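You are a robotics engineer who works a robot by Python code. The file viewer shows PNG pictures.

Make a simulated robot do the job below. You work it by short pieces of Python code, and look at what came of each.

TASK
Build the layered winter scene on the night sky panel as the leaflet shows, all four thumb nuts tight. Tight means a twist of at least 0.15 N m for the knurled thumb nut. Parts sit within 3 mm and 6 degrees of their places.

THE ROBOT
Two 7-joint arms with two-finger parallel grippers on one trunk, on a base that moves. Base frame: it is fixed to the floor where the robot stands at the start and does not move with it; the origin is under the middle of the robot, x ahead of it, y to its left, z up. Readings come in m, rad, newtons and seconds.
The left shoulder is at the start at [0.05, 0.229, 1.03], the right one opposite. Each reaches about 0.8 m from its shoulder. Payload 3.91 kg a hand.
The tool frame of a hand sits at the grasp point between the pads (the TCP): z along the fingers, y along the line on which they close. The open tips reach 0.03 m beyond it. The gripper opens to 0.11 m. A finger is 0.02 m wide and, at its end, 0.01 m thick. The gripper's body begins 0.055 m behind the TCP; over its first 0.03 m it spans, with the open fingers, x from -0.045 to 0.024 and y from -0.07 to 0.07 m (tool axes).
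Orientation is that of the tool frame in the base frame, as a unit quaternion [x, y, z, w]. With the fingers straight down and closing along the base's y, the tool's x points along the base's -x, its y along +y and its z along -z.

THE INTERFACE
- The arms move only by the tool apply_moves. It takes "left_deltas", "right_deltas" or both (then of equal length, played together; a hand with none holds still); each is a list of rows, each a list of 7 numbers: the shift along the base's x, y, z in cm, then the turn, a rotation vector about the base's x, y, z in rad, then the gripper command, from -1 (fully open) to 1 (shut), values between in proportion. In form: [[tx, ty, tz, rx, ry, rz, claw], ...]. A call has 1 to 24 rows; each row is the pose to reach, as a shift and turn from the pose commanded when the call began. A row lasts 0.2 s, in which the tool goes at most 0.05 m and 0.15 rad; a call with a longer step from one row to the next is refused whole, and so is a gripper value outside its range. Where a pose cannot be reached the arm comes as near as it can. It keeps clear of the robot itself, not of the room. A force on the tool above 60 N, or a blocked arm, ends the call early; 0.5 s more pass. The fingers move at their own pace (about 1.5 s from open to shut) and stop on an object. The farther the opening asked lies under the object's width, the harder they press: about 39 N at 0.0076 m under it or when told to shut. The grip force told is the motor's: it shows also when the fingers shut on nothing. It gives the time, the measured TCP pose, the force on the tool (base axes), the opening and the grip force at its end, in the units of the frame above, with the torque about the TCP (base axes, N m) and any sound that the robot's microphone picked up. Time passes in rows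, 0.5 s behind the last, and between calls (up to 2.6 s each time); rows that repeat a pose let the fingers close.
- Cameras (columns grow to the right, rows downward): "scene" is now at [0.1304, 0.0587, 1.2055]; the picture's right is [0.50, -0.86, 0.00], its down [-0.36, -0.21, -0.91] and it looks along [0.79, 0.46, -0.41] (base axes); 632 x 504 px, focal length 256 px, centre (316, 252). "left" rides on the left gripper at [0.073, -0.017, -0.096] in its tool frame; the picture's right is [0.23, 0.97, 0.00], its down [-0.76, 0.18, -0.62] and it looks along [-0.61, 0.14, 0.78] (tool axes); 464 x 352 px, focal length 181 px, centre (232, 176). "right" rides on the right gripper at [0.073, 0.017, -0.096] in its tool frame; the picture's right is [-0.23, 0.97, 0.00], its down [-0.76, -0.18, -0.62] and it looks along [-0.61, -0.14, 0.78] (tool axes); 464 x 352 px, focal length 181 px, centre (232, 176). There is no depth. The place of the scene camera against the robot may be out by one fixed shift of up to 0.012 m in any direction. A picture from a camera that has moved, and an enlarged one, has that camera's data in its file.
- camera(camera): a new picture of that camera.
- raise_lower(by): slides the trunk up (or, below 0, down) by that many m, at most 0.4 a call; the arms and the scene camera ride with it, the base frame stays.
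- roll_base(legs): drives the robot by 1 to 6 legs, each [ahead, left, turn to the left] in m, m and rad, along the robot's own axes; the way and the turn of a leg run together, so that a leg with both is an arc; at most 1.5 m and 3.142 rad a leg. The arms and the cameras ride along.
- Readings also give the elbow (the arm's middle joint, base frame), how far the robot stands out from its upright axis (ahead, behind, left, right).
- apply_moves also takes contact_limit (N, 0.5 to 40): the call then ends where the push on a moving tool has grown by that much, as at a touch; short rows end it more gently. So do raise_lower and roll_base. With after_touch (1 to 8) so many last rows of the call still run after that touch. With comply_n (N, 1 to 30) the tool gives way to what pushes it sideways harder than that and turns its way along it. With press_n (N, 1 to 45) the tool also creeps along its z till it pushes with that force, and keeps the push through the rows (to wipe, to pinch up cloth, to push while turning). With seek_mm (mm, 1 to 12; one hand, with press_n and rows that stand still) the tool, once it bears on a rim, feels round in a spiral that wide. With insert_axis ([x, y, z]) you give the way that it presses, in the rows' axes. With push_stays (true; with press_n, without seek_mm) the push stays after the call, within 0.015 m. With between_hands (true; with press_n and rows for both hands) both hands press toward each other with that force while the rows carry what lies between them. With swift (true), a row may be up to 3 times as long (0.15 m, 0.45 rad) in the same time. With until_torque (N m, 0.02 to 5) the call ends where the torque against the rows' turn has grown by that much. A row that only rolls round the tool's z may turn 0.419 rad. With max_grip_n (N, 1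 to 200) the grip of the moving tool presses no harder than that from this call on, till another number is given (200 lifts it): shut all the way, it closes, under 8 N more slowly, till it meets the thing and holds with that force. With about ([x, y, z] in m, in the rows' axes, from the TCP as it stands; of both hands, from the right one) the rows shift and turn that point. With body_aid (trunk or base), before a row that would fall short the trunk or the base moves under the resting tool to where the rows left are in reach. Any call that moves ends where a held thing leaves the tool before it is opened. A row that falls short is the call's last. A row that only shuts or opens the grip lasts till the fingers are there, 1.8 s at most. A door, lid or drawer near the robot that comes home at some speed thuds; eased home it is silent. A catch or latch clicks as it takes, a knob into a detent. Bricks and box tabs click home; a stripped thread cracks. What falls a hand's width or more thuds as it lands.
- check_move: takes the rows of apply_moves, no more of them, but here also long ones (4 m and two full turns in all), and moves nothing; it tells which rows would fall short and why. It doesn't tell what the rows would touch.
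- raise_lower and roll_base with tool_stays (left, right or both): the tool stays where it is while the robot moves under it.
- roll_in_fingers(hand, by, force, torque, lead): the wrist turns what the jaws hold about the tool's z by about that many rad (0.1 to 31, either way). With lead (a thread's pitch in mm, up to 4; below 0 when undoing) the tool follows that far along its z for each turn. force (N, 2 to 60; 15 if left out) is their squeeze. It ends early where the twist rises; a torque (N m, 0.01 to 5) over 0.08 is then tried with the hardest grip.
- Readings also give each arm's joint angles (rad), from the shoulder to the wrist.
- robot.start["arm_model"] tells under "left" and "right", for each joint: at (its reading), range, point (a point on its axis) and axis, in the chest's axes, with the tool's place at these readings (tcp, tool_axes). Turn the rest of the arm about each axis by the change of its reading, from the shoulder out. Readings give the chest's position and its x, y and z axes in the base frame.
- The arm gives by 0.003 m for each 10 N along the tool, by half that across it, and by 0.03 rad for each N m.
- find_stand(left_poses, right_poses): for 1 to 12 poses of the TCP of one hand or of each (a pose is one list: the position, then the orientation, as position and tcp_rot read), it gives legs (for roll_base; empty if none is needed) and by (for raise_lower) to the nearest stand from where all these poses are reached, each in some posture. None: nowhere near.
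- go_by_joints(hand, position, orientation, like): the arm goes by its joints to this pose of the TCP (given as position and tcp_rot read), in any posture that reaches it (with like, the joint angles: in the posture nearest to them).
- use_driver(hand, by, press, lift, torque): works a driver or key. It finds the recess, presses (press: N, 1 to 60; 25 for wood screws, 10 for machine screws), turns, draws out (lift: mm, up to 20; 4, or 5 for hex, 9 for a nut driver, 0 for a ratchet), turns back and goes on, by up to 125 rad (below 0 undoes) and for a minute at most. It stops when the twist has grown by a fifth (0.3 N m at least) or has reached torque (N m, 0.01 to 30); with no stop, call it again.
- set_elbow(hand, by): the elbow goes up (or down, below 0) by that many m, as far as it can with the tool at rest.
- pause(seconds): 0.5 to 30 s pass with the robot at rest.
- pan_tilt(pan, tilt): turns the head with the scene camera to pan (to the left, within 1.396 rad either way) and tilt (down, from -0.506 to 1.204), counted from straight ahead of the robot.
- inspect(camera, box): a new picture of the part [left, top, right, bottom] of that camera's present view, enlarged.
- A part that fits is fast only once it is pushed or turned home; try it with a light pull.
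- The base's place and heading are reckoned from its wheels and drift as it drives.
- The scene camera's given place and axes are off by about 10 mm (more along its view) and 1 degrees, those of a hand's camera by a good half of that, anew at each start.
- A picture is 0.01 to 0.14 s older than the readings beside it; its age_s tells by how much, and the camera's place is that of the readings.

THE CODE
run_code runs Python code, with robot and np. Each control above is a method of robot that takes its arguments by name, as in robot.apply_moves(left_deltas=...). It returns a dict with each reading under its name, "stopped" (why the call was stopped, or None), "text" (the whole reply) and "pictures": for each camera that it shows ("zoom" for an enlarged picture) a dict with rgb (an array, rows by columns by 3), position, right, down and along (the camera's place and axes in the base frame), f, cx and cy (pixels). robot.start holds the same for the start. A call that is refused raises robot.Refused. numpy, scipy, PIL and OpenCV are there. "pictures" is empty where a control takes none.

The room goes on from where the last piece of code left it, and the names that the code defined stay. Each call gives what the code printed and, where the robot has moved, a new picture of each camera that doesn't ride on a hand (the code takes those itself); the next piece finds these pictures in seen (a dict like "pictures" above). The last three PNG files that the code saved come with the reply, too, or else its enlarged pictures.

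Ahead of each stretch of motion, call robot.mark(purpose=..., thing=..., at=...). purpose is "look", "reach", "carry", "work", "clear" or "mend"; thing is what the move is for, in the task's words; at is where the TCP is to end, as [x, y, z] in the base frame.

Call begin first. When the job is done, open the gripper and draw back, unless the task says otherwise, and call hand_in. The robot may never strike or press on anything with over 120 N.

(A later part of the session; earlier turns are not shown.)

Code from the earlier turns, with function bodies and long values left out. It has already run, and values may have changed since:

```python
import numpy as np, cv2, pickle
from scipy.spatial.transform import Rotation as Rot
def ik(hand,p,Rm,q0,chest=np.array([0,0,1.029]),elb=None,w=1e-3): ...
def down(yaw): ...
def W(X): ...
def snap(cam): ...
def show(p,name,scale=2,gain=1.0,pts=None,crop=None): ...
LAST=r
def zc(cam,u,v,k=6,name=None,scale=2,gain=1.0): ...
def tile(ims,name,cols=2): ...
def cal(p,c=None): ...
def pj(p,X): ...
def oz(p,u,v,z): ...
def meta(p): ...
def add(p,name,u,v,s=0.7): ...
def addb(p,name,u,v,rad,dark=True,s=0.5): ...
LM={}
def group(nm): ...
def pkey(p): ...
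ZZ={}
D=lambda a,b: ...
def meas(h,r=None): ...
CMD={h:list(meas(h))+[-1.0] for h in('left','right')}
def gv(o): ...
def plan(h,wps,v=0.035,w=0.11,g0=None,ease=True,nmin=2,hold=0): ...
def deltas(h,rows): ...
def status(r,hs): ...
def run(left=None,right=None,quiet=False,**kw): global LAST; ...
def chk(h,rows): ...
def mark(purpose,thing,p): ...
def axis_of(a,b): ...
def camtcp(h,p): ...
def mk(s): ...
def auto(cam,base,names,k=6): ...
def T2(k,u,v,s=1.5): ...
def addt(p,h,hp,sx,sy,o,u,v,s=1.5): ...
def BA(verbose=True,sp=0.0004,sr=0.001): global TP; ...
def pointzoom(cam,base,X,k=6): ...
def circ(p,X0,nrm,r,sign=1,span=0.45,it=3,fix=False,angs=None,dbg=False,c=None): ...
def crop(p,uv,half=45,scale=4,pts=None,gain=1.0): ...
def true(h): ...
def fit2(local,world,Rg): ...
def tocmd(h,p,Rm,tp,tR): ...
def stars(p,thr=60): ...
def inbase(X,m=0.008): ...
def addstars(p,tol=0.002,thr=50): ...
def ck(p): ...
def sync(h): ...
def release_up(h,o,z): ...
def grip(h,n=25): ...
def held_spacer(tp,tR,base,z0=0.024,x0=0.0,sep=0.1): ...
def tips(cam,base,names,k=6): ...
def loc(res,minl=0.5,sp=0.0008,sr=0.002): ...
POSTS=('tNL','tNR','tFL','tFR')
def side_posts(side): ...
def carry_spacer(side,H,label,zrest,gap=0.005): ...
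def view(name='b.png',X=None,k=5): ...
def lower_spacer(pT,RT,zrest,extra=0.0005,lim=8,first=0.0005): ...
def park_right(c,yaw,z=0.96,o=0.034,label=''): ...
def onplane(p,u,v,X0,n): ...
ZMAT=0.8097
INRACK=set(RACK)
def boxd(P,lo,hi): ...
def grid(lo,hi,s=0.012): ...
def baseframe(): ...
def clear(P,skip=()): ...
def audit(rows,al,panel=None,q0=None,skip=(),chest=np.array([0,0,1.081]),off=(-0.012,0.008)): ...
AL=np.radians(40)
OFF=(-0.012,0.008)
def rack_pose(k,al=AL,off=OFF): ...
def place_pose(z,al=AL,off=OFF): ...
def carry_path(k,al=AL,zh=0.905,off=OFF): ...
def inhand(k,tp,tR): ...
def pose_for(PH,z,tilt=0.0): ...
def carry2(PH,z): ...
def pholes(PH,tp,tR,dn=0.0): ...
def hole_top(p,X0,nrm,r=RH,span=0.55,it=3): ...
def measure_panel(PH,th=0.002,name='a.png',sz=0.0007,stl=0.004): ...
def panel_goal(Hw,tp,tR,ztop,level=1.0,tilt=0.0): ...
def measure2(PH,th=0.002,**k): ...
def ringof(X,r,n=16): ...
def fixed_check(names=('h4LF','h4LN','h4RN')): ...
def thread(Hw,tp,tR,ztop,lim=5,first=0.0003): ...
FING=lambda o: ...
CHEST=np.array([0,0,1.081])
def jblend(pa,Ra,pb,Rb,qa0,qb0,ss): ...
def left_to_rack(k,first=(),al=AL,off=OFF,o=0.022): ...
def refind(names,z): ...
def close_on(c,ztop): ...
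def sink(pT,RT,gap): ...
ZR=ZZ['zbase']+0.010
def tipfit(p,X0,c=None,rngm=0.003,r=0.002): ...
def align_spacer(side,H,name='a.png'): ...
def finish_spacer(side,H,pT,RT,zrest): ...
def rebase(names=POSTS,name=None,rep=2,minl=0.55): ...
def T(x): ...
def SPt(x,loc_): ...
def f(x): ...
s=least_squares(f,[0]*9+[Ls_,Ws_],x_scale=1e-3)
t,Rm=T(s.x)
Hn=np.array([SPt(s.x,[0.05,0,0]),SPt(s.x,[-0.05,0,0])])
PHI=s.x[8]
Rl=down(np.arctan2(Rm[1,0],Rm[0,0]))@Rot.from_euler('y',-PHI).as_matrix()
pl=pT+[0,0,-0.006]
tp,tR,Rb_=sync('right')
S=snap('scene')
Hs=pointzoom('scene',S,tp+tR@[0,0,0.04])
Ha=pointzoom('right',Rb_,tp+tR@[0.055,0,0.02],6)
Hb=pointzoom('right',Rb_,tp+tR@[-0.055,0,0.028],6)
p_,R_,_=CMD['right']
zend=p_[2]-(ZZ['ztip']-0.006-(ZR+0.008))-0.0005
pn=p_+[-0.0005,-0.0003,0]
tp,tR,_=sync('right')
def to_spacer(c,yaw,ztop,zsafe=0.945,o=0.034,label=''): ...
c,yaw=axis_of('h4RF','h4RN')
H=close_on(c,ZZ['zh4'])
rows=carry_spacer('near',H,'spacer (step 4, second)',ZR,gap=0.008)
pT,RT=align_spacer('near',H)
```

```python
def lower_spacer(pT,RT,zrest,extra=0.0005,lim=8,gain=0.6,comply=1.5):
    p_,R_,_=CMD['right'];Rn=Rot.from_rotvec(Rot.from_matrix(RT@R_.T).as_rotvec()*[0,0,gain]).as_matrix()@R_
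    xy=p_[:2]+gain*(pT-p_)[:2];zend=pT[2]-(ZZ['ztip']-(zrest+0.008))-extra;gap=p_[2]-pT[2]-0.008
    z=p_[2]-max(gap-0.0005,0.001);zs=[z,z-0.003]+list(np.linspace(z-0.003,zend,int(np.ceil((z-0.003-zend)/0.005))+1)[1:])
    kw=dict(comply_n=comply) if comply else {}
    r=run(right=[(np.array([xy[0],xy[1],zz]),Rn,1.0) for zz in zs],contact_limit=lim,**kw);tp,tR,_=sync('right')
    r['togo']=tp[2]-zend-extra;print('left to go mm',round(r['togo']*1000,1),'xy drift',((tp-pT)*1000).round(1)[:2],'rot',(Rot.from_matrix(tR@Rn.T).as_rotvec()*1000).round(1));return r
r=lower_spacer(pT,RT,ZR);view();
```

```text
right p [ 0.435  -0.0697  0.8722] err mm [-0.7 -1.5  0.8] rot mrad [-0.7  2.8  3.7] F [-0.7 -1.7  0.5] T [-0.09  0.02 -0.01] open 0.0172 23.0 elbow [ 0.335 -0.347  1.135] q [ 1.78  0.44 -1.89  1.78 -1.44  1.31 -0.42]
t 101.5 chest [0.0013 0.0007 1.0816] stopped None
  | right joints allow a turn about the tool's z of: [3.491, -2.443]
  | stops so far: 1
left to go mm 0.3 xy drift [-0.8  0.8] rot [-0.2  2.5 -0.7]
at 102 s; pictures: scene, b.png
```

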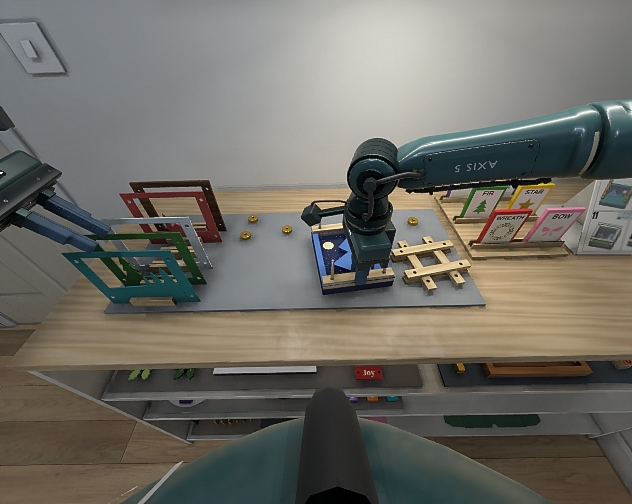

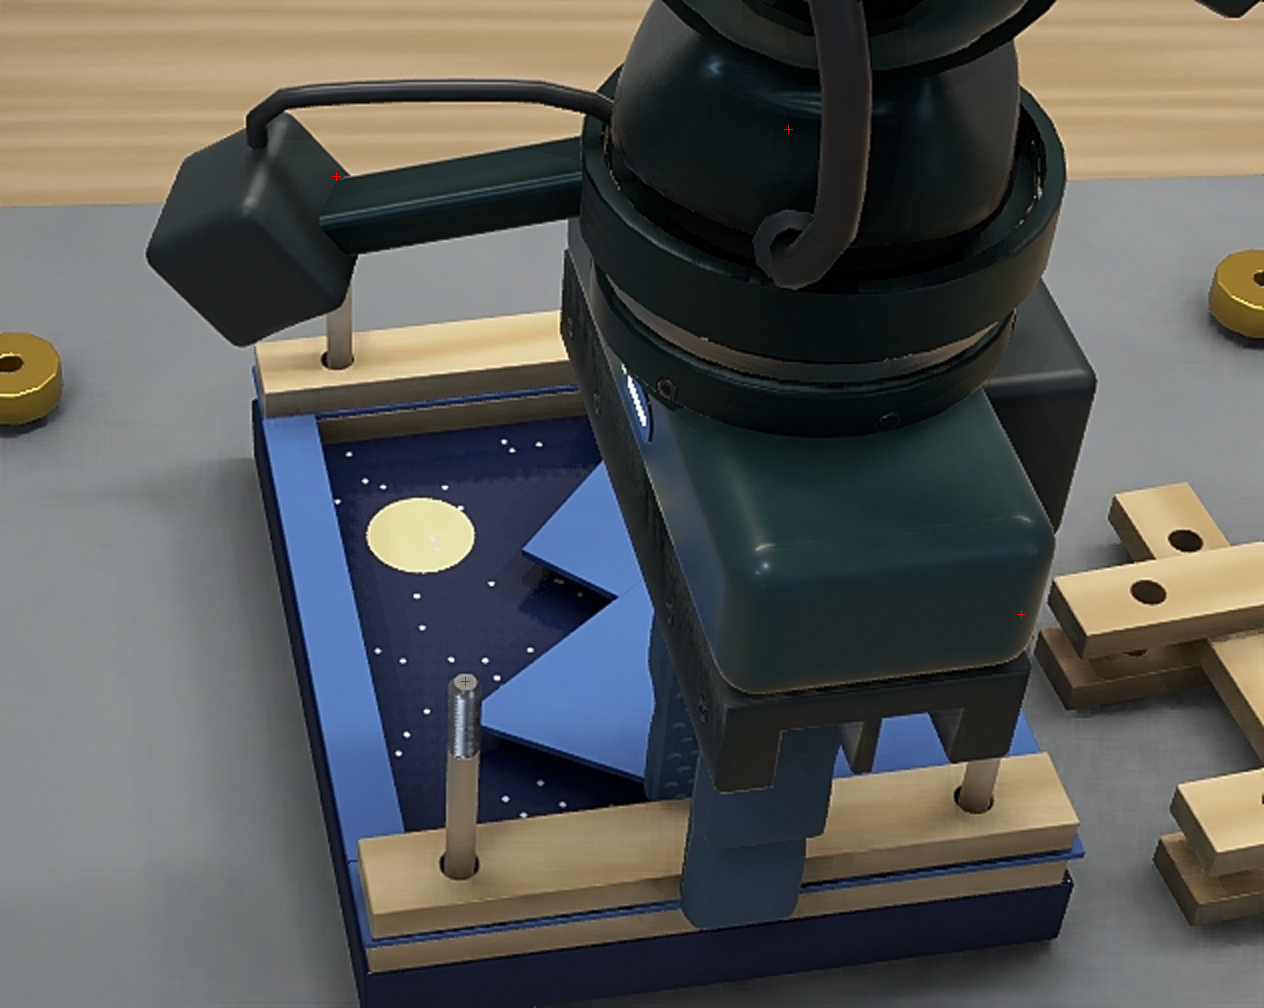

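```python
PARK=np.array([0.51,-0.265])
rows=park_right(PARK,np.radians(101.7),z=0.955,label='spacer (step 4, second)');print(len(rows),chk('right',rows))
r=run(right=rows,quiet=True);sync('right');rebase()
def grab_panel(k,label,al=AL,off=OFF):
    pg,Rg=rack_pose(k,al,off);sync('left');mark('reach',label,pg)
    rows=plan('left',[(pg,Rg,gv(0.022))],v=0.02);rows+=[(pg,Rg,gv(0.018))]+[(pg,Rg,1.0)]*3
    r=run(left=rows);tp,tR,_=sync('left');print('off',((tp-pg)*1000).round(1),(Rot.from_matrix(tR@Rg.T).as_rotvec()*1000).round(1))
    return inhand(k,tp,tR)
QP=np.array([1.65,0.73,-2.04,2.14,-0.62,-0.8,0.56])
def carry3(PH,z,k,al=AL):
    pg,Rg,_=CMD['left'];pp,Rp=pose_for(PH,z);pa=np.array([pg[0],0.15,1.04]);pb=np.array([pp[0],pp[1],1.0])
    mid,qa,qb=jblend(pa,Rg,pb,Rp,np.array(LAST['left_joint angles']),QP,[0.15,0.3,0.45,0.6,0.75,0.88])
    w=[(pg+[0,0,0.028],Rg,1),(pg+[0,-0.03,0.052],Rg,1),(pa,Rg,1)]+[(p,Rm,1) for p,Rm in mid]+[(pb-[0,0,0.02],Rp,1),(pp,Rp,1)]
    for v,ww in((0.04,0.13),(0.044,0.14),(0.048,0.147)):
        rows=plan('left',w,v=v,w=ww)
        if len(rows)<=24: break
    print(len(rows),chk('left',rows),qa.round(2),qb.round(2));audit(rows,al,True,skip=(k,),off=(-0.012,0.009))
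    print('min y of the panel',min(min(X[1] for X in pholes(PH,p,Rm).values()) for p,Rm,g in rows))
    return rows
PH=grab_panel('teal','teal forest panel')
rows=carry3(PH,ZZ['ztip']+0.001+0.009,'teal');print(np.array([x[0] for x in rows]).round(3).tolist())
```

```text
13 every row is in reach
base moved [-0.07 -0.03] 0.4 mrad; res {'tNL': [-0.0, 0.03], 'tNR': [0.03, -0.01], 'tFL': [-0.03, -0.03]}
left p [0.4099 0.3329 0.9567] err mm [ 1.1 -0.1  0.2] rot mrad [ 1.3  2.9 -1.6] F [-1.3 -0.5 -1.1] T [ 0.02  0.06 -0.04] open 0.0009 38.7 elbow [0.122 0.532 1.068] q [ 1.24  1.4  -1.13  1.74 -0.95  1.45 -1.23]
t 107.5 chest [0.0012 0.0008 1.0814] stopped None
  | left joints allow a turn about the tool's z of: [1.745, -4.189]
  | stops so far: 1
off [ 1.8 -0.8  1.7] [-1.5  0.  -0.2]
24 every row is in reach [ 1.5   1.03 -1.14  1.94 -1.06  1.35 -0.6 ] [ 1.72  0.72 -2.04  2.17 -0.51 -0.78  0.53]
close: {('panel', 'mat'): (0.0157, 0), ('panel', 'slots'): (0.0015, 0), ('panel', 'tNL'): (0.01, 23), ('panel', 'tNR'): (0.01, 23), ('panel', 'tFL'): (0.01, 23), ('panel', 'tFR'): (0.01, 23)} q [ 0.29  0.43 -0.65  2.04 -2.82  0.39  1.79] elbow [0.146 0.348 0.81 ]
min y of the panel -0.15925552758697706
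[[0.411, 0.332, 0.974], [0.411, 0.318, 0.997], [0.411, 0.277, 1.015], [0.411, 0.232, 1.024], [0.411, 0.187, 1.033], [0.411, 0.145, 1.04], [0.412, 0.117, 1.042], [0.414, 0.089, 1.043], [0.416, 0.068, 1.046], [0.417, 0.048, 1.048], [0.421, 0.032, 1.05], [0.424, 0.018, 1.051], [0.428, 0.006, 1.051], [0.434, -0.001, 1.05], [0.44, -0.009, 1.049], [0.447, -0.011, 1.044], [0.455, -0.012, 1.039], [0.463, -0.01, 1.033], [0.471, -0.005, 1.025], [0.478, 0.003, 1.01], [0.485, 0.014, 0.989], [0.488, 0.019, 0.953], [0.488, 0.019, 0.922], [0.488, 0.019, 0.907]]
at 108 s; pictures: scene, 385_zoom.png, 386_zoom.png, 387_zoom.png
```

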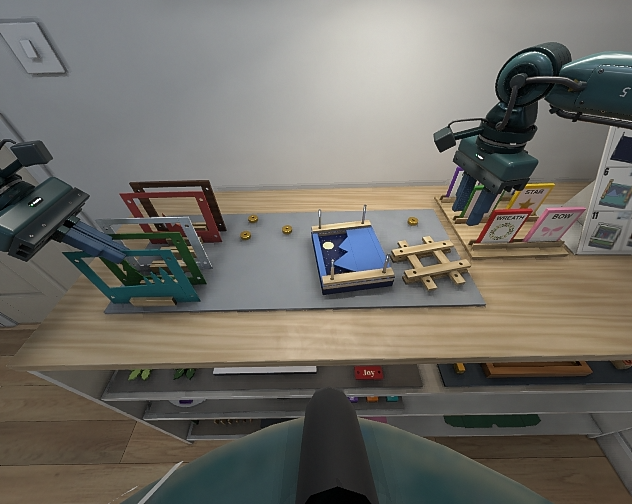

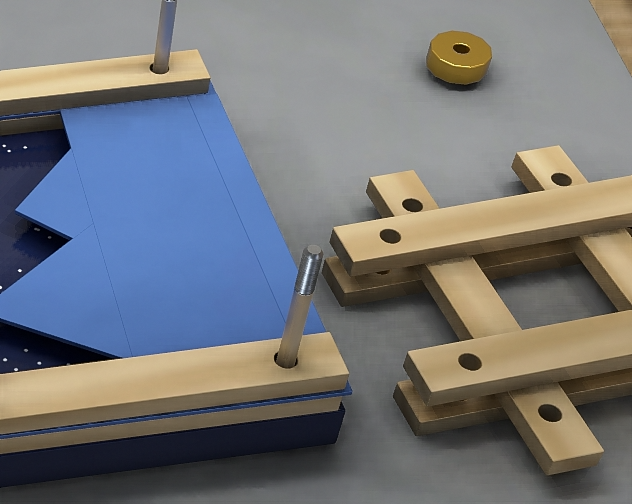

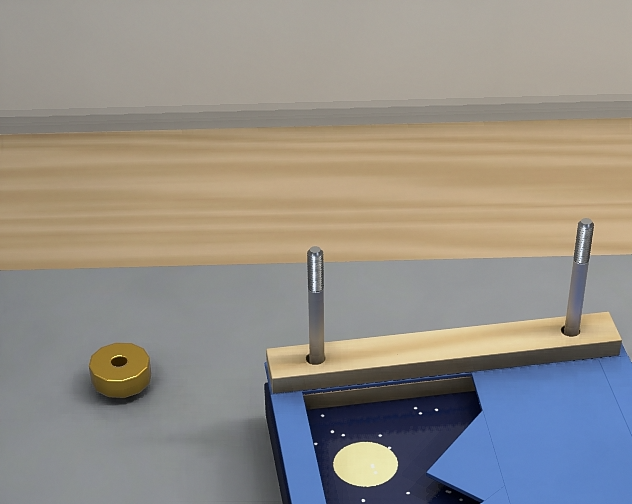

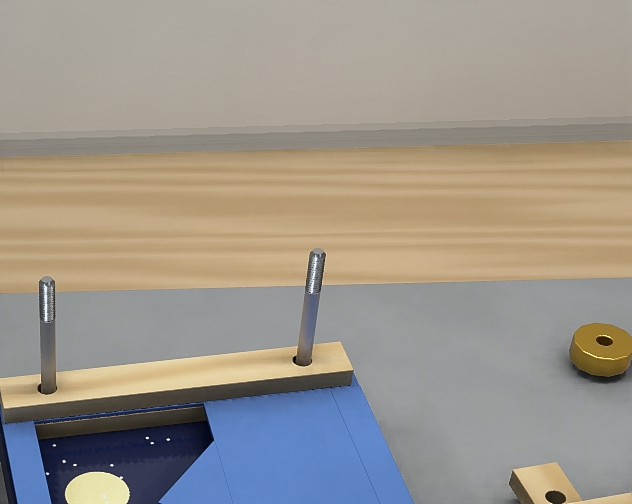

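```python
_clear0=clear
def clear(P,skip=()):
    d=_clear0(P,skip);p,Rm,_=CMD['right'];Q=(P-p)@Rm
    d['rhand']=np.minimum(boxd(Q,[-0.06,-0.07,-0.25],[0.045,0.07,-0.055]),boxd(Q,[-0.012,-0.04,-0.06],[0.012,0.04,0.03]));d['rcam']=boxd(Q,[0.04,-0.01,-0.14],[0.11,0.045,-0.08]);return d
def carry3(PH,z,k,al=AL):
    wp=carry2(PH,z)
    for v,ww in((0.04,0.13),(0.044,0.14),(0.048,0.147)):
        rows=plan('left',wp,v=v,w=ww)
        if len(rows)<=24: break
    print(len(rows),chk('left',rows));audit(rows,al,True,skip=(k,),off=(-0.012,0.009))
    print('min y of the panel',min(min(X[1] for X in pholes(PH,p,Rm).values()) for p,Rm,g in rows))
    return rows
rows=carry3(PH,ZZ['ztip']+0.001+0.009,'teal');print(np.array([x[0] for x in rows]).round(3).tolist())
```

```text
24 every row is in reach
close: {('panel', 'mat'): (0.0147, 0), ('panel', 'slots'): (0.0005, 0), ('panel', 'tNL'): (0.01, 23), ('panel', 'tNR'): (0.01, 23), ('panel', 'tFL'): (0.01, 23), ('panel', 'tFR'): (0.01, 23)} q [ 0.27  0.42 -0.64  2.04 -2.79  0.4   1.74] elbow [0.143 0.344 0.808]
min y of the panel -0.11786091723201927
[[0.411, 0.332, 0.972], [0.411, 0.321, 0.995], [0.411, 0.283, 1.014], [0.411, 0.241, 1.023], [0.411, 0.199, 1.031], [0.411, 0.158, 1.039], [0.416, 0.143, 1.043], [0.421, 0.131, 1.045], [0.427, 0.118, 1.048], [0.433, 0.106, 1.051], [0.438, 0.093, 1.053], [0.444, 0.082, 1.053], [0.449, 0.074, 1.047], [0.454, 0.065, 1.042], [0.46, 0.057, 1.036], [0.465, 0.048, 1.031], [0.471, 0.04, 1.025], [0.476, 0.032, 1.019], [0.481, 0.025, 1.011], [0.483, 0.023, 0.991], [0.486, 0.021, 0.97], [0.488, 0.019, 0.95], [0.488, 0.019, 0.921], [0.488, 0.019, 0.907]]
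at 108 s; pictures: scene
```

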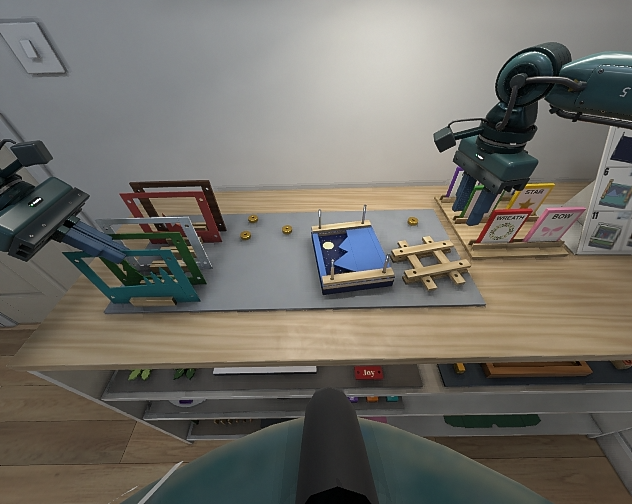

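```python
mark('carry','teal forest panel',pose_for(PH,0.884)[0])
r=run(left=rows);INRACK.discard('teal')
Hw,tp,tR=measure2(PH)
```

```text
left p [0.4863 0.0193 0.9047] err mm [-2.   0.7 -2.1] rot mrad [-0.  -0.  -4.8] F [ 0.4  0.  -0.4] T [ 0.05 -0.02  0.02] open 0.0009 38.9 elbow [0.133 0.328 0.798] q [ 0.23  0.36 -0.58  2.04 -2.67  0.42  1.57]
t 113.0 chest [0.0019 0.0003 1.0815] stopped None
  | left joints allow a turn about the tool's z of: [4.712, -1.396]
  | stops so far: 1
inl [1.0, 1.0, 1.0, 1.0] r [3.67, 3.71, 3.71, 3.69]
free [-0.99  0.7  -1.84  1.99  1.49 -2.6 ] res 0.04 | prior [-1.01  0.71 -1.83  1.99  1.51 -2.61] res 0.04
  tNL [1.03 1.14 8.71]  free [1.05 1.14 8.69]
  tNR [0.47 1.07 8.39]  free [0.49 1.06 8.38]
  tFL [1.14 0.3  8.54]  free [1.16 0.3  8.53]
  tFR [0.58 0.22 8.23]  free [0.6  0.22 8.22]
at 113 s; pictures: scene, a.png
```

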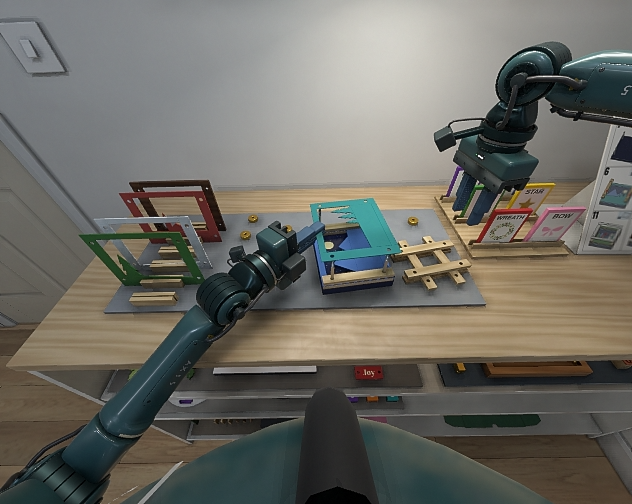

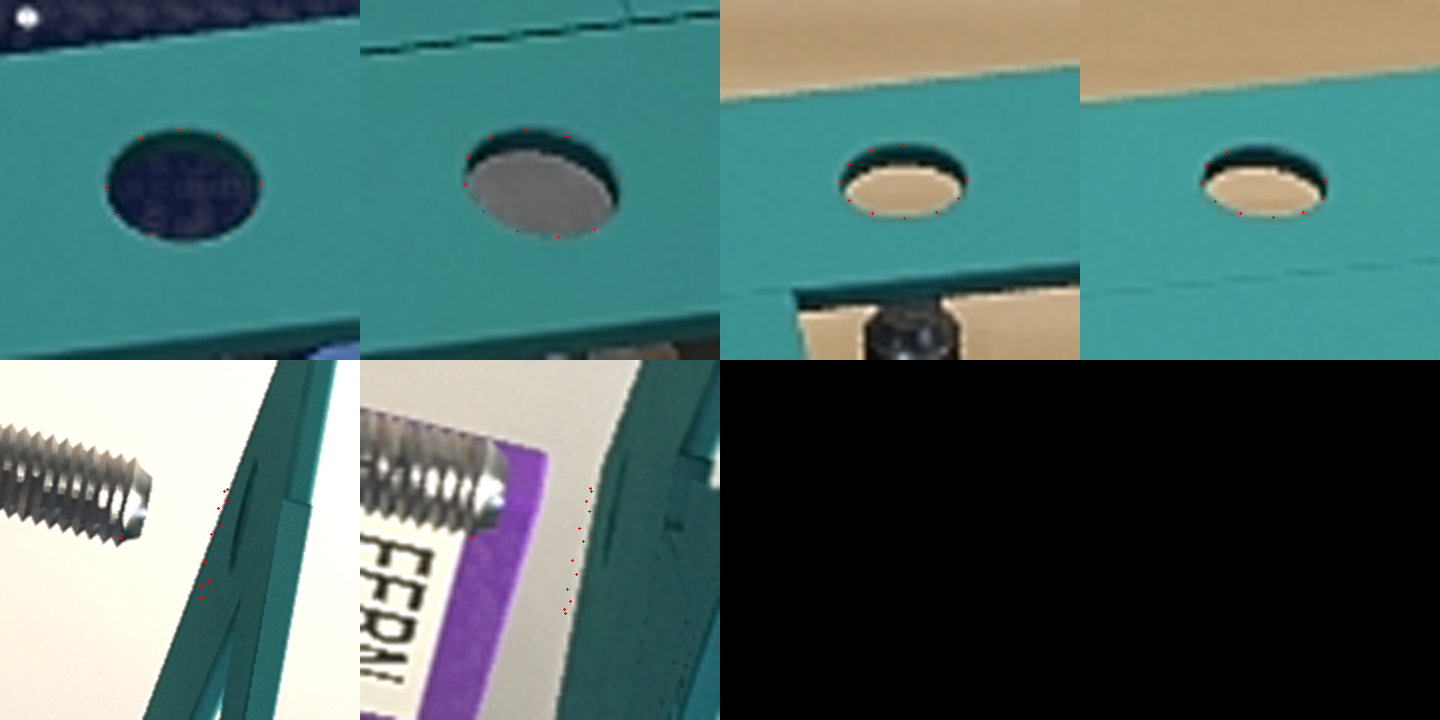

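```python
def tilted(pT,RT,Hw_top,znear,tilt):
    """from the level, centred tool pose: near (left) holes' top face at znear, far edge dipped by tilt"""
    c,Rv,Uv=baseframe();piv=np.array([c[0],c[1],Hw_top]);Rx=Rot.from_rotvec(Rv*tilt).as_matrix()
    return piv+Rx@(pT-piv)+[0,0,znear-Hw_top-0.05*np.sin(tilt)],Rx@RT
def edge_room(p,Rm,q0):
    q,e,el=ik('left',p,Rm,q0,chest=CHEST);w=p-0.19*Rm[:,2];P=np.linspace(w,el,60)
    low=(p+grid([-0.024,-0.07,-0.115],[0.024,0.07,-0.055])@Rm.T)[:,2].min()
    return q,round(float(boxd(P,[0.296,-1,0.7],[0.9,0.52,0.803]).min()),4),round(float(low-ZMAT),4),el.round(3)
print('edge from scene',[oz(snap('scene'),u,v,0.803) for u,v in [(150,364),(300,362)]])
pT,RT=panel_goal(Hw,tp,tR,ZZ['ztip'],level=1.0);q=np.array(LAST['left_joint angles'])
for zn,tl in [(0.905,0),(0.895,0),(0.888,0),(0.884,0),(0.884,0.05),(0.878,0.1),(0.875,0.11)]:
    q,a,b,el=edge_room(*tilted(pT,RT,ZZ['ztip'],zn,tl),q);print(zn,tl,'forearm axis to bench',a,'body(0.07) to mat',b,el,q.round(2))
S=snap('scene');Zf=zc('scene',195,330,4,name='a.png',gain=1.5)
wr=tp-0.19*tR[:,2];el=W(LAST['left_elbow']);show(Zf,'a.png',2,1.5,pts=[pj(Zf,X) for X in np.linspace(wr,el,11)]);print(Zf['f'],[(X-S['position'])@S['along'] for X in np.linspace(wr,el,11)][:5])
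```

```text
edge from scene [array([0.2926, 0.2844, 0.803 ]), array([0.2925, 0.0391, 0.803 ])]
0.905 0 forearm axis to bench 0.0682 body(0.07) to mat 0.0257 [0.133 0.326 0.798] [ 0.23  0.35 -0.57  2.03 -2.68  0.42  1.57]
0.895 0 forearm axis to bench 0.0629 body(0.07) to mat 0.0157 [0.13  0.328 0.798] [ 0.22  0.36 -0.58  2.01 -2.68  0.39  1.56]
0.888 0 forearm axis to bench 0.059 body(0.07) to mat 0.0087 [0.128 0.329 0.797] [ 0.21  0.36 -0.59  2.   -2.68  0.36  1.56]
0.884 0 forearm axis to bench 0.0566 body(0.07) to mat 0.0047 [0.127 0.329 0.797] [ 0.21  0.37 -0.59  1.99 -2.68  0.35  1.56]
0.884 0.05 forearm axis to bench 0.0618 body(0.07) to mat 0.0076 [0.131 0.33  0.798] [ 0.22  0.37 -0.59  2.   -2.7   0.42  1.55]
0.878 0.1 forearm axis to bench 0.0633 body(0.07) to mat 0.0046 [0.133 0.331 0.799] [ 0.23  0.37 -0.6   2.01 -2.71  0.46  1.55]
0.875 0.11 forearm axis to bench 0.0625 body(0.07) to mat 0.0022 [0.133 0.331 0.8  ] [ 0.23  0.37 -0.6   2.01 -2.72  0.46  1.54]
1023.2 [np.float64(0.3753475819871561), np.float64(0.3679485971367794), np.float64(0.36054961228640275), np.float64(0.3531506274360261), np.float64(0.3457516425856494)]
at 113 s; pictures: a.png
```

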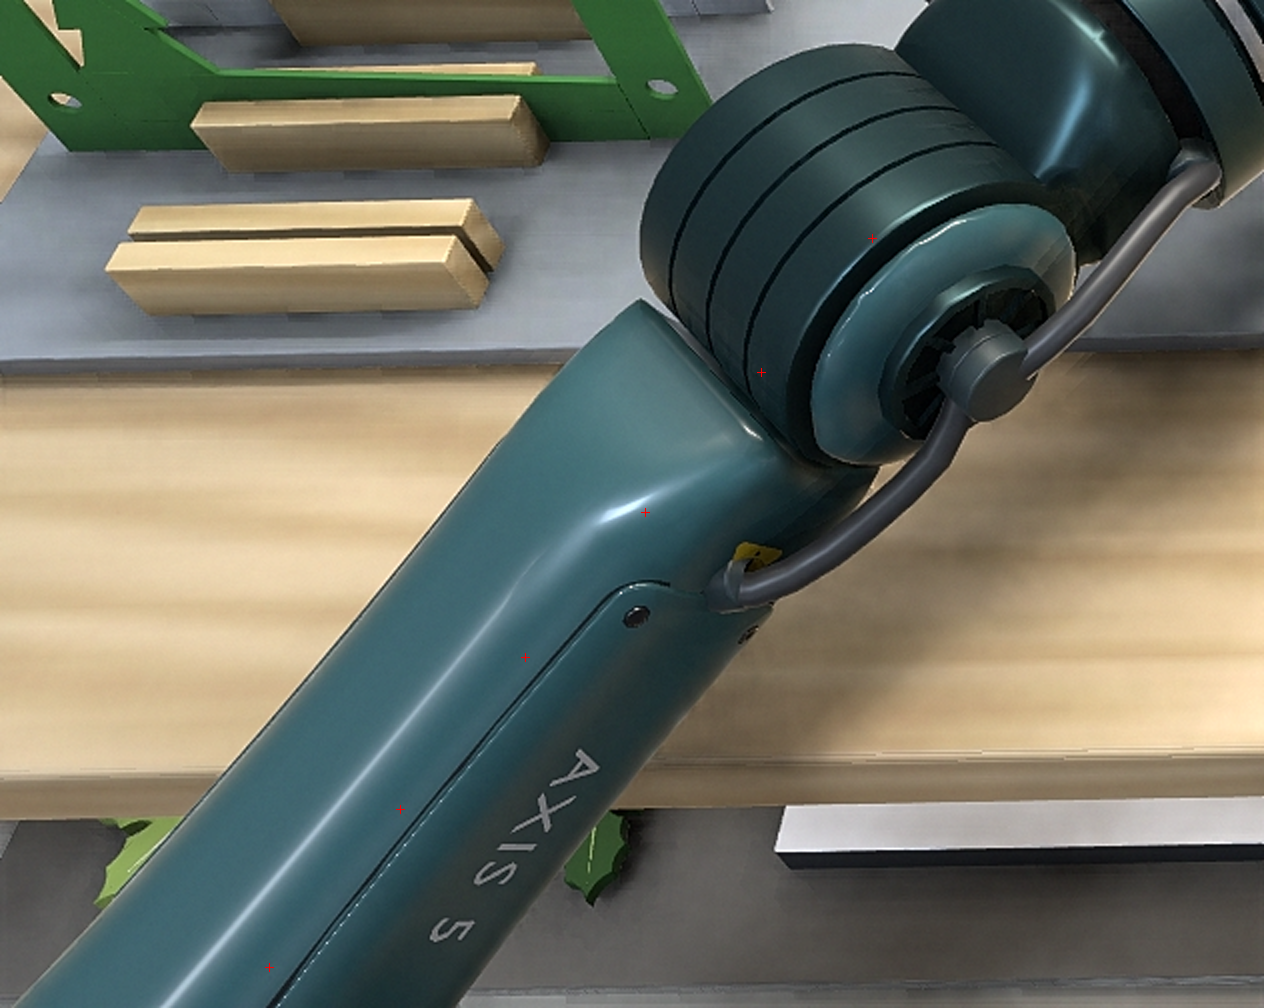

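```python
def sink_panel(Hw,tp,tR,gap=0.002,th=0.002,gain=0.8,level=0.4):
    pT,RT=panel_goal(Hw,tp,tR,ZZ['ztip']+th+gap,level=level);p0_,R0_=panel_goal(Hw,tp,tR,ZZ['ztip']+th+gap,level=level)
    pn=pT.copy();pn[:2]=tp[:2]+gain*(pT-tp)[:2];Rn=Rot.from_rotvec(Rot.from_matrix(RT@tR.T).as_rotvec()*[1,1,gain]).as_matrix()@tR
    return run(left=plan('left',[(pn,Rn,1)],v=0.003,ease=False),quiet=True)
def upd(PH,Hw,tp,tR,th=0.002): return (PH[0]+tR.T@(np.mean(list(Hw.values()),0)-np.mean(list(pholes(PH,tp,tR,th/2).values()),0))*[1,0,1],PH[1])
PH=upd(PH,Hw,tp,tR);sink_panel(Hw,tp,tR);Hw,tp,tR=measure2(PH)
```

```text
inl [1.0, 1.0, 1.0, 1.0] r [3.71, 3.74, 3.73, 3.7]
free [ 0.73 -0.13 -0.79  1.6  -0.61 -2.48] res 0.05 | prior [ 0.73 -0.13 -0.79  1.59 -0.59 -2.48] res 0.05
  tNL [1.15 0.64 4.9 ]  free [1.16 0.63 4.89]
  tNR [1.4  0.67 4.59]  free [1.41 0.67 4.58]
  tFL [1.1 1.  4.7]  free [1.11 1.   4.7 ]
  tFR [1.35 1.04 4.39]  free [1.36 1.04 4.39]
at 114 s; pictures: scene, a.png
```

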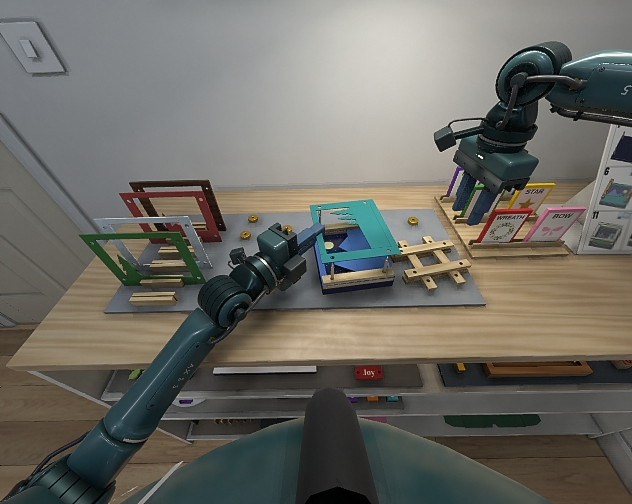

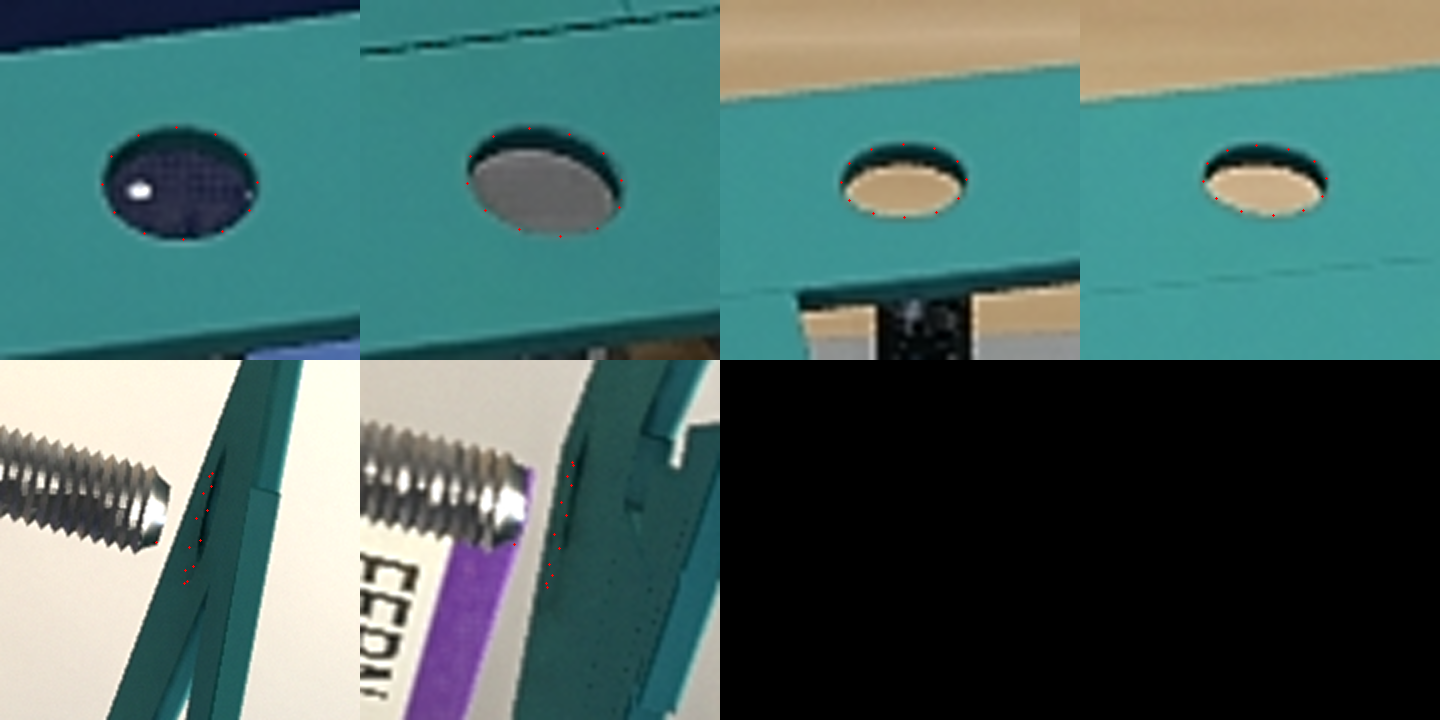

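```python
def thread2(Hw,tp,tR,seq,th=0.002,gain=0.8,lim=5,comply=1.5):
    zt=ZZ['ztip'];pT,RT=panel_goal(Hw,tp,tR,zt,level=0.0);pT=pT.copy();pT[:2]=tp[:2]+gain*(pT-tp)[:2]
    RT=Rot.from_rotvec(Rot.from_matrix(RT@tR.T).as_rotvec()*gain).as_matrix()@tR
    ztop=np.mean([Hw[n][2] for n in POSTS]);z1=min(ztop-0.0008,zt+th+0.0012)
    rows=[(*tilted(pT,RT,zt,z,t),1.0) for z,t in [(z1,0),(z1-0.002,0),(z1-0.0045,0)]+seq]
    kw=dict(comply_n=comply) if comply else {}
    r=run(left=rows,contact_limit=lim,**kw);tp2,tR2,_=sync('left');r['togo']=(tp2-rows[-1][0])[2]
    print('left to go',((tp2-rows[-1][0])*1000).round(1),'rot',(Rot.from_matrix(tR2@rows[-1][1].T).as_rotvec()*1000).round(1));return r
r=thread2(Hw,tp,tR,[(0.892,0),(0.889,0),(0.887,0.015),(0.885,0.035),(0.883,0.055),(0.881,0.075),(0.879,0.09),(0.877,0.10)])
def view2():
    view(k=4,X=np.mean([LM[n] for n in POSTS],0)+[0,0.02,-0.035]);L4=snap('left');show(L4,'a.png',3,crop=(60,0,400,240))
view2()
```

```text
left p [0.4868 0.0176 0.8804] err mm [-1.9 -0.2  0.6] rot mrad [-0.7 -8.5 -0.4] F [-0.3 -0.6 -0.1] T [ 0.03 -0.02  0.  ] open 0.0009 38.7 elbow [0.125 0.325 0.794] q [ 0.2   0.34 -0.57  2.02 -2.68  0.47  1.47]
t 116.4 chest [0.0018 0.0003 1.0814] stopped None
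  | left joints allow a turn about the tool's z of: [4.712, -1.222]
  | stops so far: 1
left to go [-0.4  0.8  1.5] rot [-1.7 -4.4  0.2]
at 116 s; pictures: scene, b.png, a.png
```

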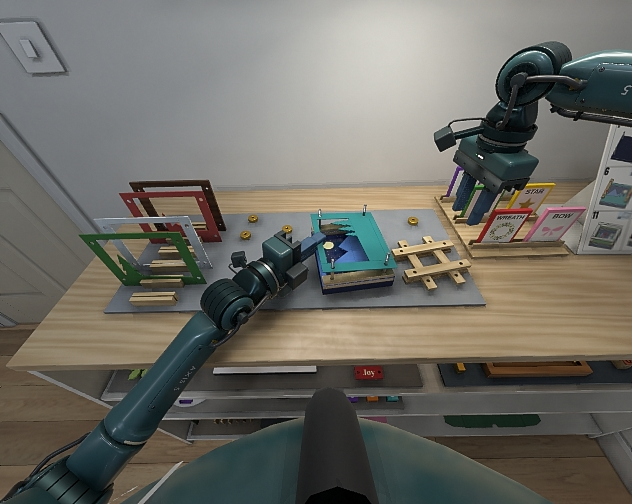

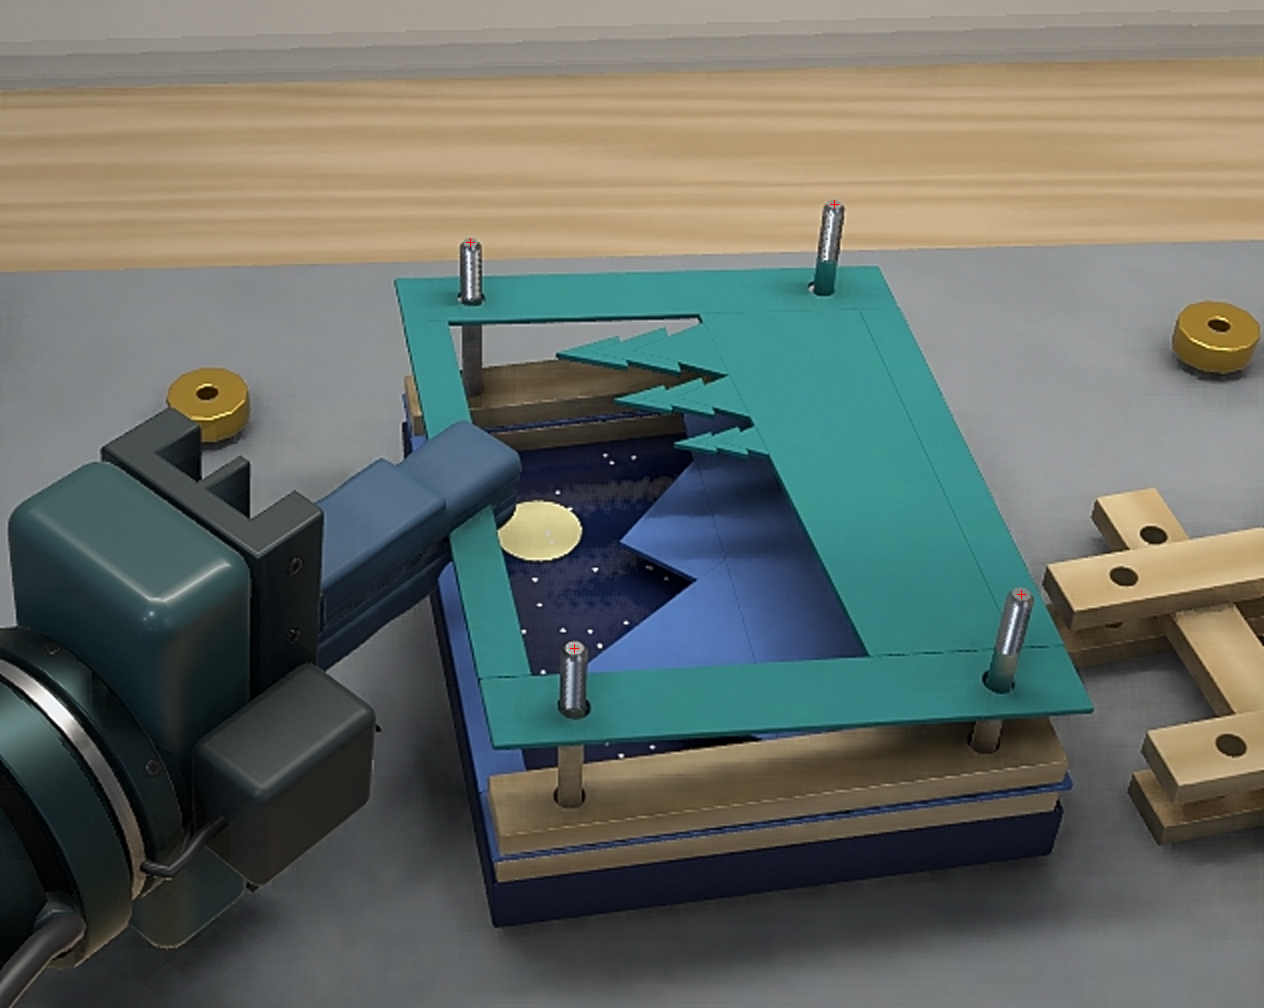

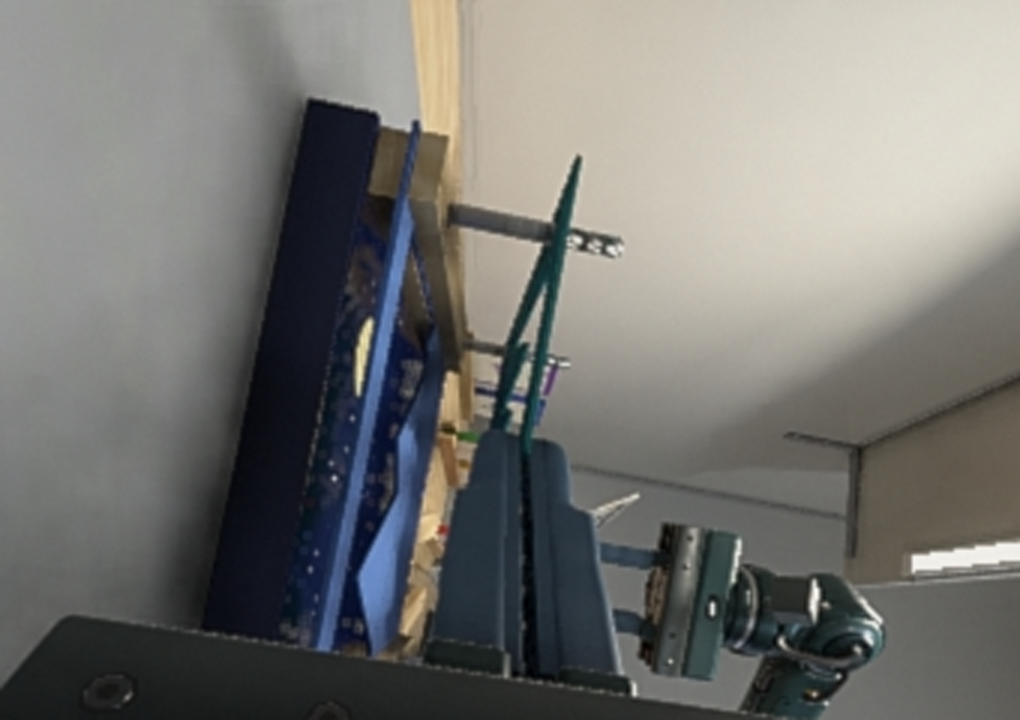

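```python
p_,R_,_=CMD['left']
mark('clear','teal forest panel',p_-0.035*R_[:,2])
r=run(left=[(p_,R_,gv(0.052))]*3)
view2()
```

```text
left p [0.4858 0.0188 0.8791] err mm [-2.4  0.2 -2.2] rot mrad [ 1.  -4.1 -0.5] F [-0.9  0.8  0. ] T [0.02 0.   0.  ] open 0.0525 0.1 elbow [0.125 0.325 0.794] q [ 0.2   0.34 -0.57  2.02 -2.68  0.47  1.47]
t 117.7 chest [0.0018 0.0003 1.0814] stopped None
  | left joints allow a turn about the tool's z of: [4.712, -1.222]
  | stops so far: 1
at 118 s; pictures: scene, b.png, a.png
```

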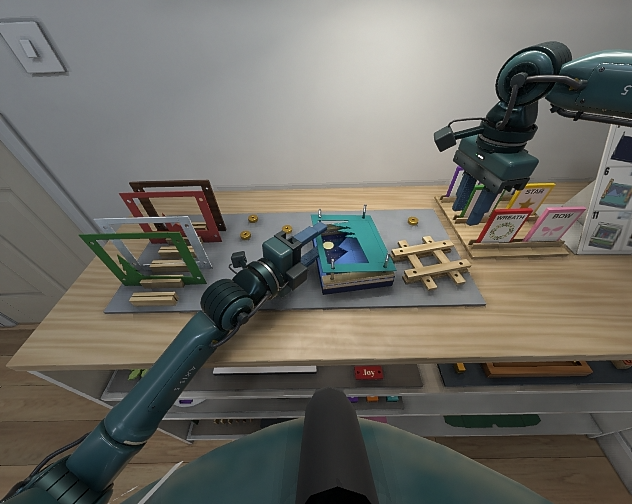

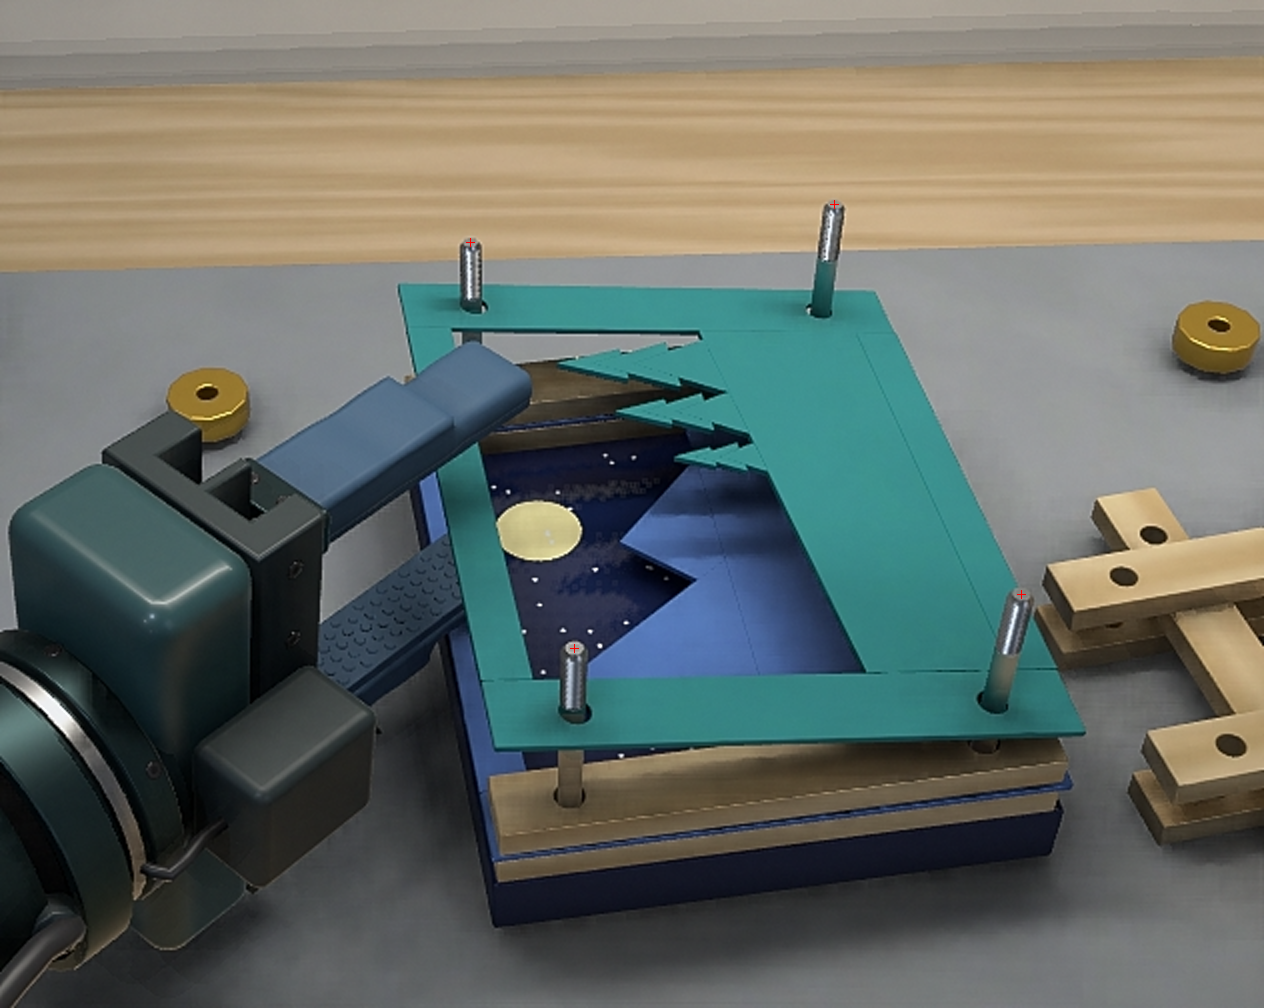

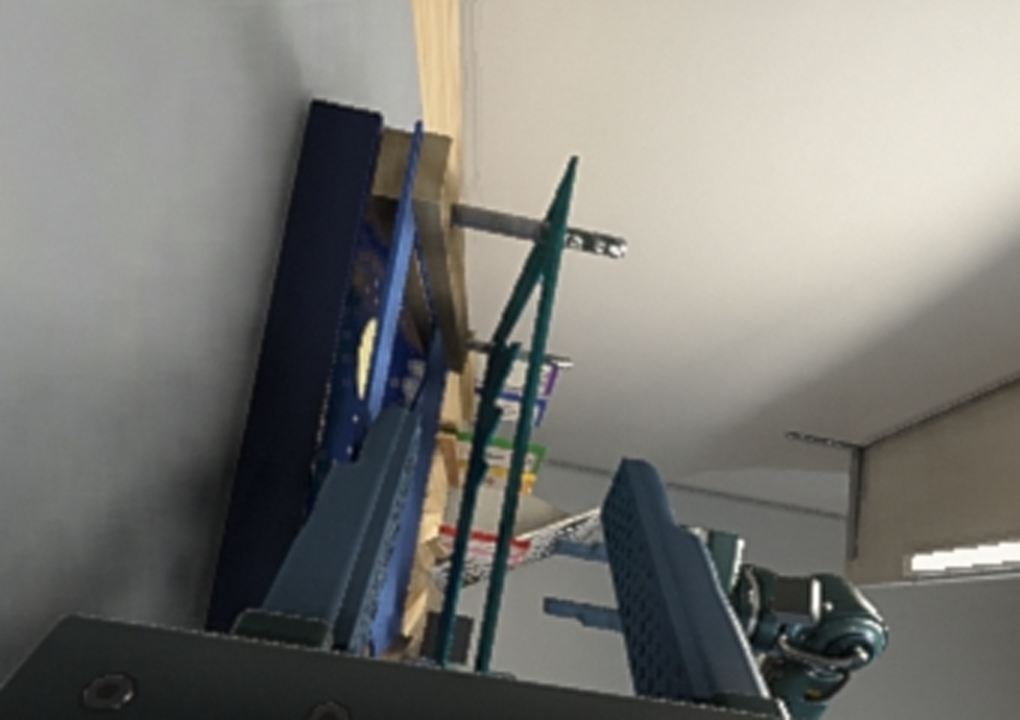

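```python
p_,R_,_=CMD['left'];pl=p_+[0,0,-0.0115]
mark('mend','teal forest panel, caught at the end of the thread',pl)
print(edge_room(pl,R_,np.array(LAST['left_joint angles']))[1:])
rows=[(p_,R_,gv(0.009))]*2+[(p_+(pl-p_)*s,R_,gv(0.009)) for s in(0.25,0.5,0.75,1.0)]
r=run(left=rows,contact_limit=6);sync('left')
view2()
```

```text
(0.0564, -0.007, array([0.124, 0.326, 0.795]))
left p [0.4855 0.0186 0.8678] err mm [-2.7 -0.1 -2. ] rot mrad [ 0.7 -2.7 -1.6] F [-0.4  0.3 -0.2] T [-0.01  0.01  0.  ] open 0.0101 0.0 elbow [0.112 0.308 0.788] q [ 0.15  0.29 -0.52  2.   -2.59  0.47  1.32]
t 119.9 chest [0.0018 0.0003 1.0811] stopped None
  | left joints allow a turn about the tool's z of: [4.712, -1.047]
  | stops so far: 1
at 120 s; pictures: scene, b.png, a.png
```

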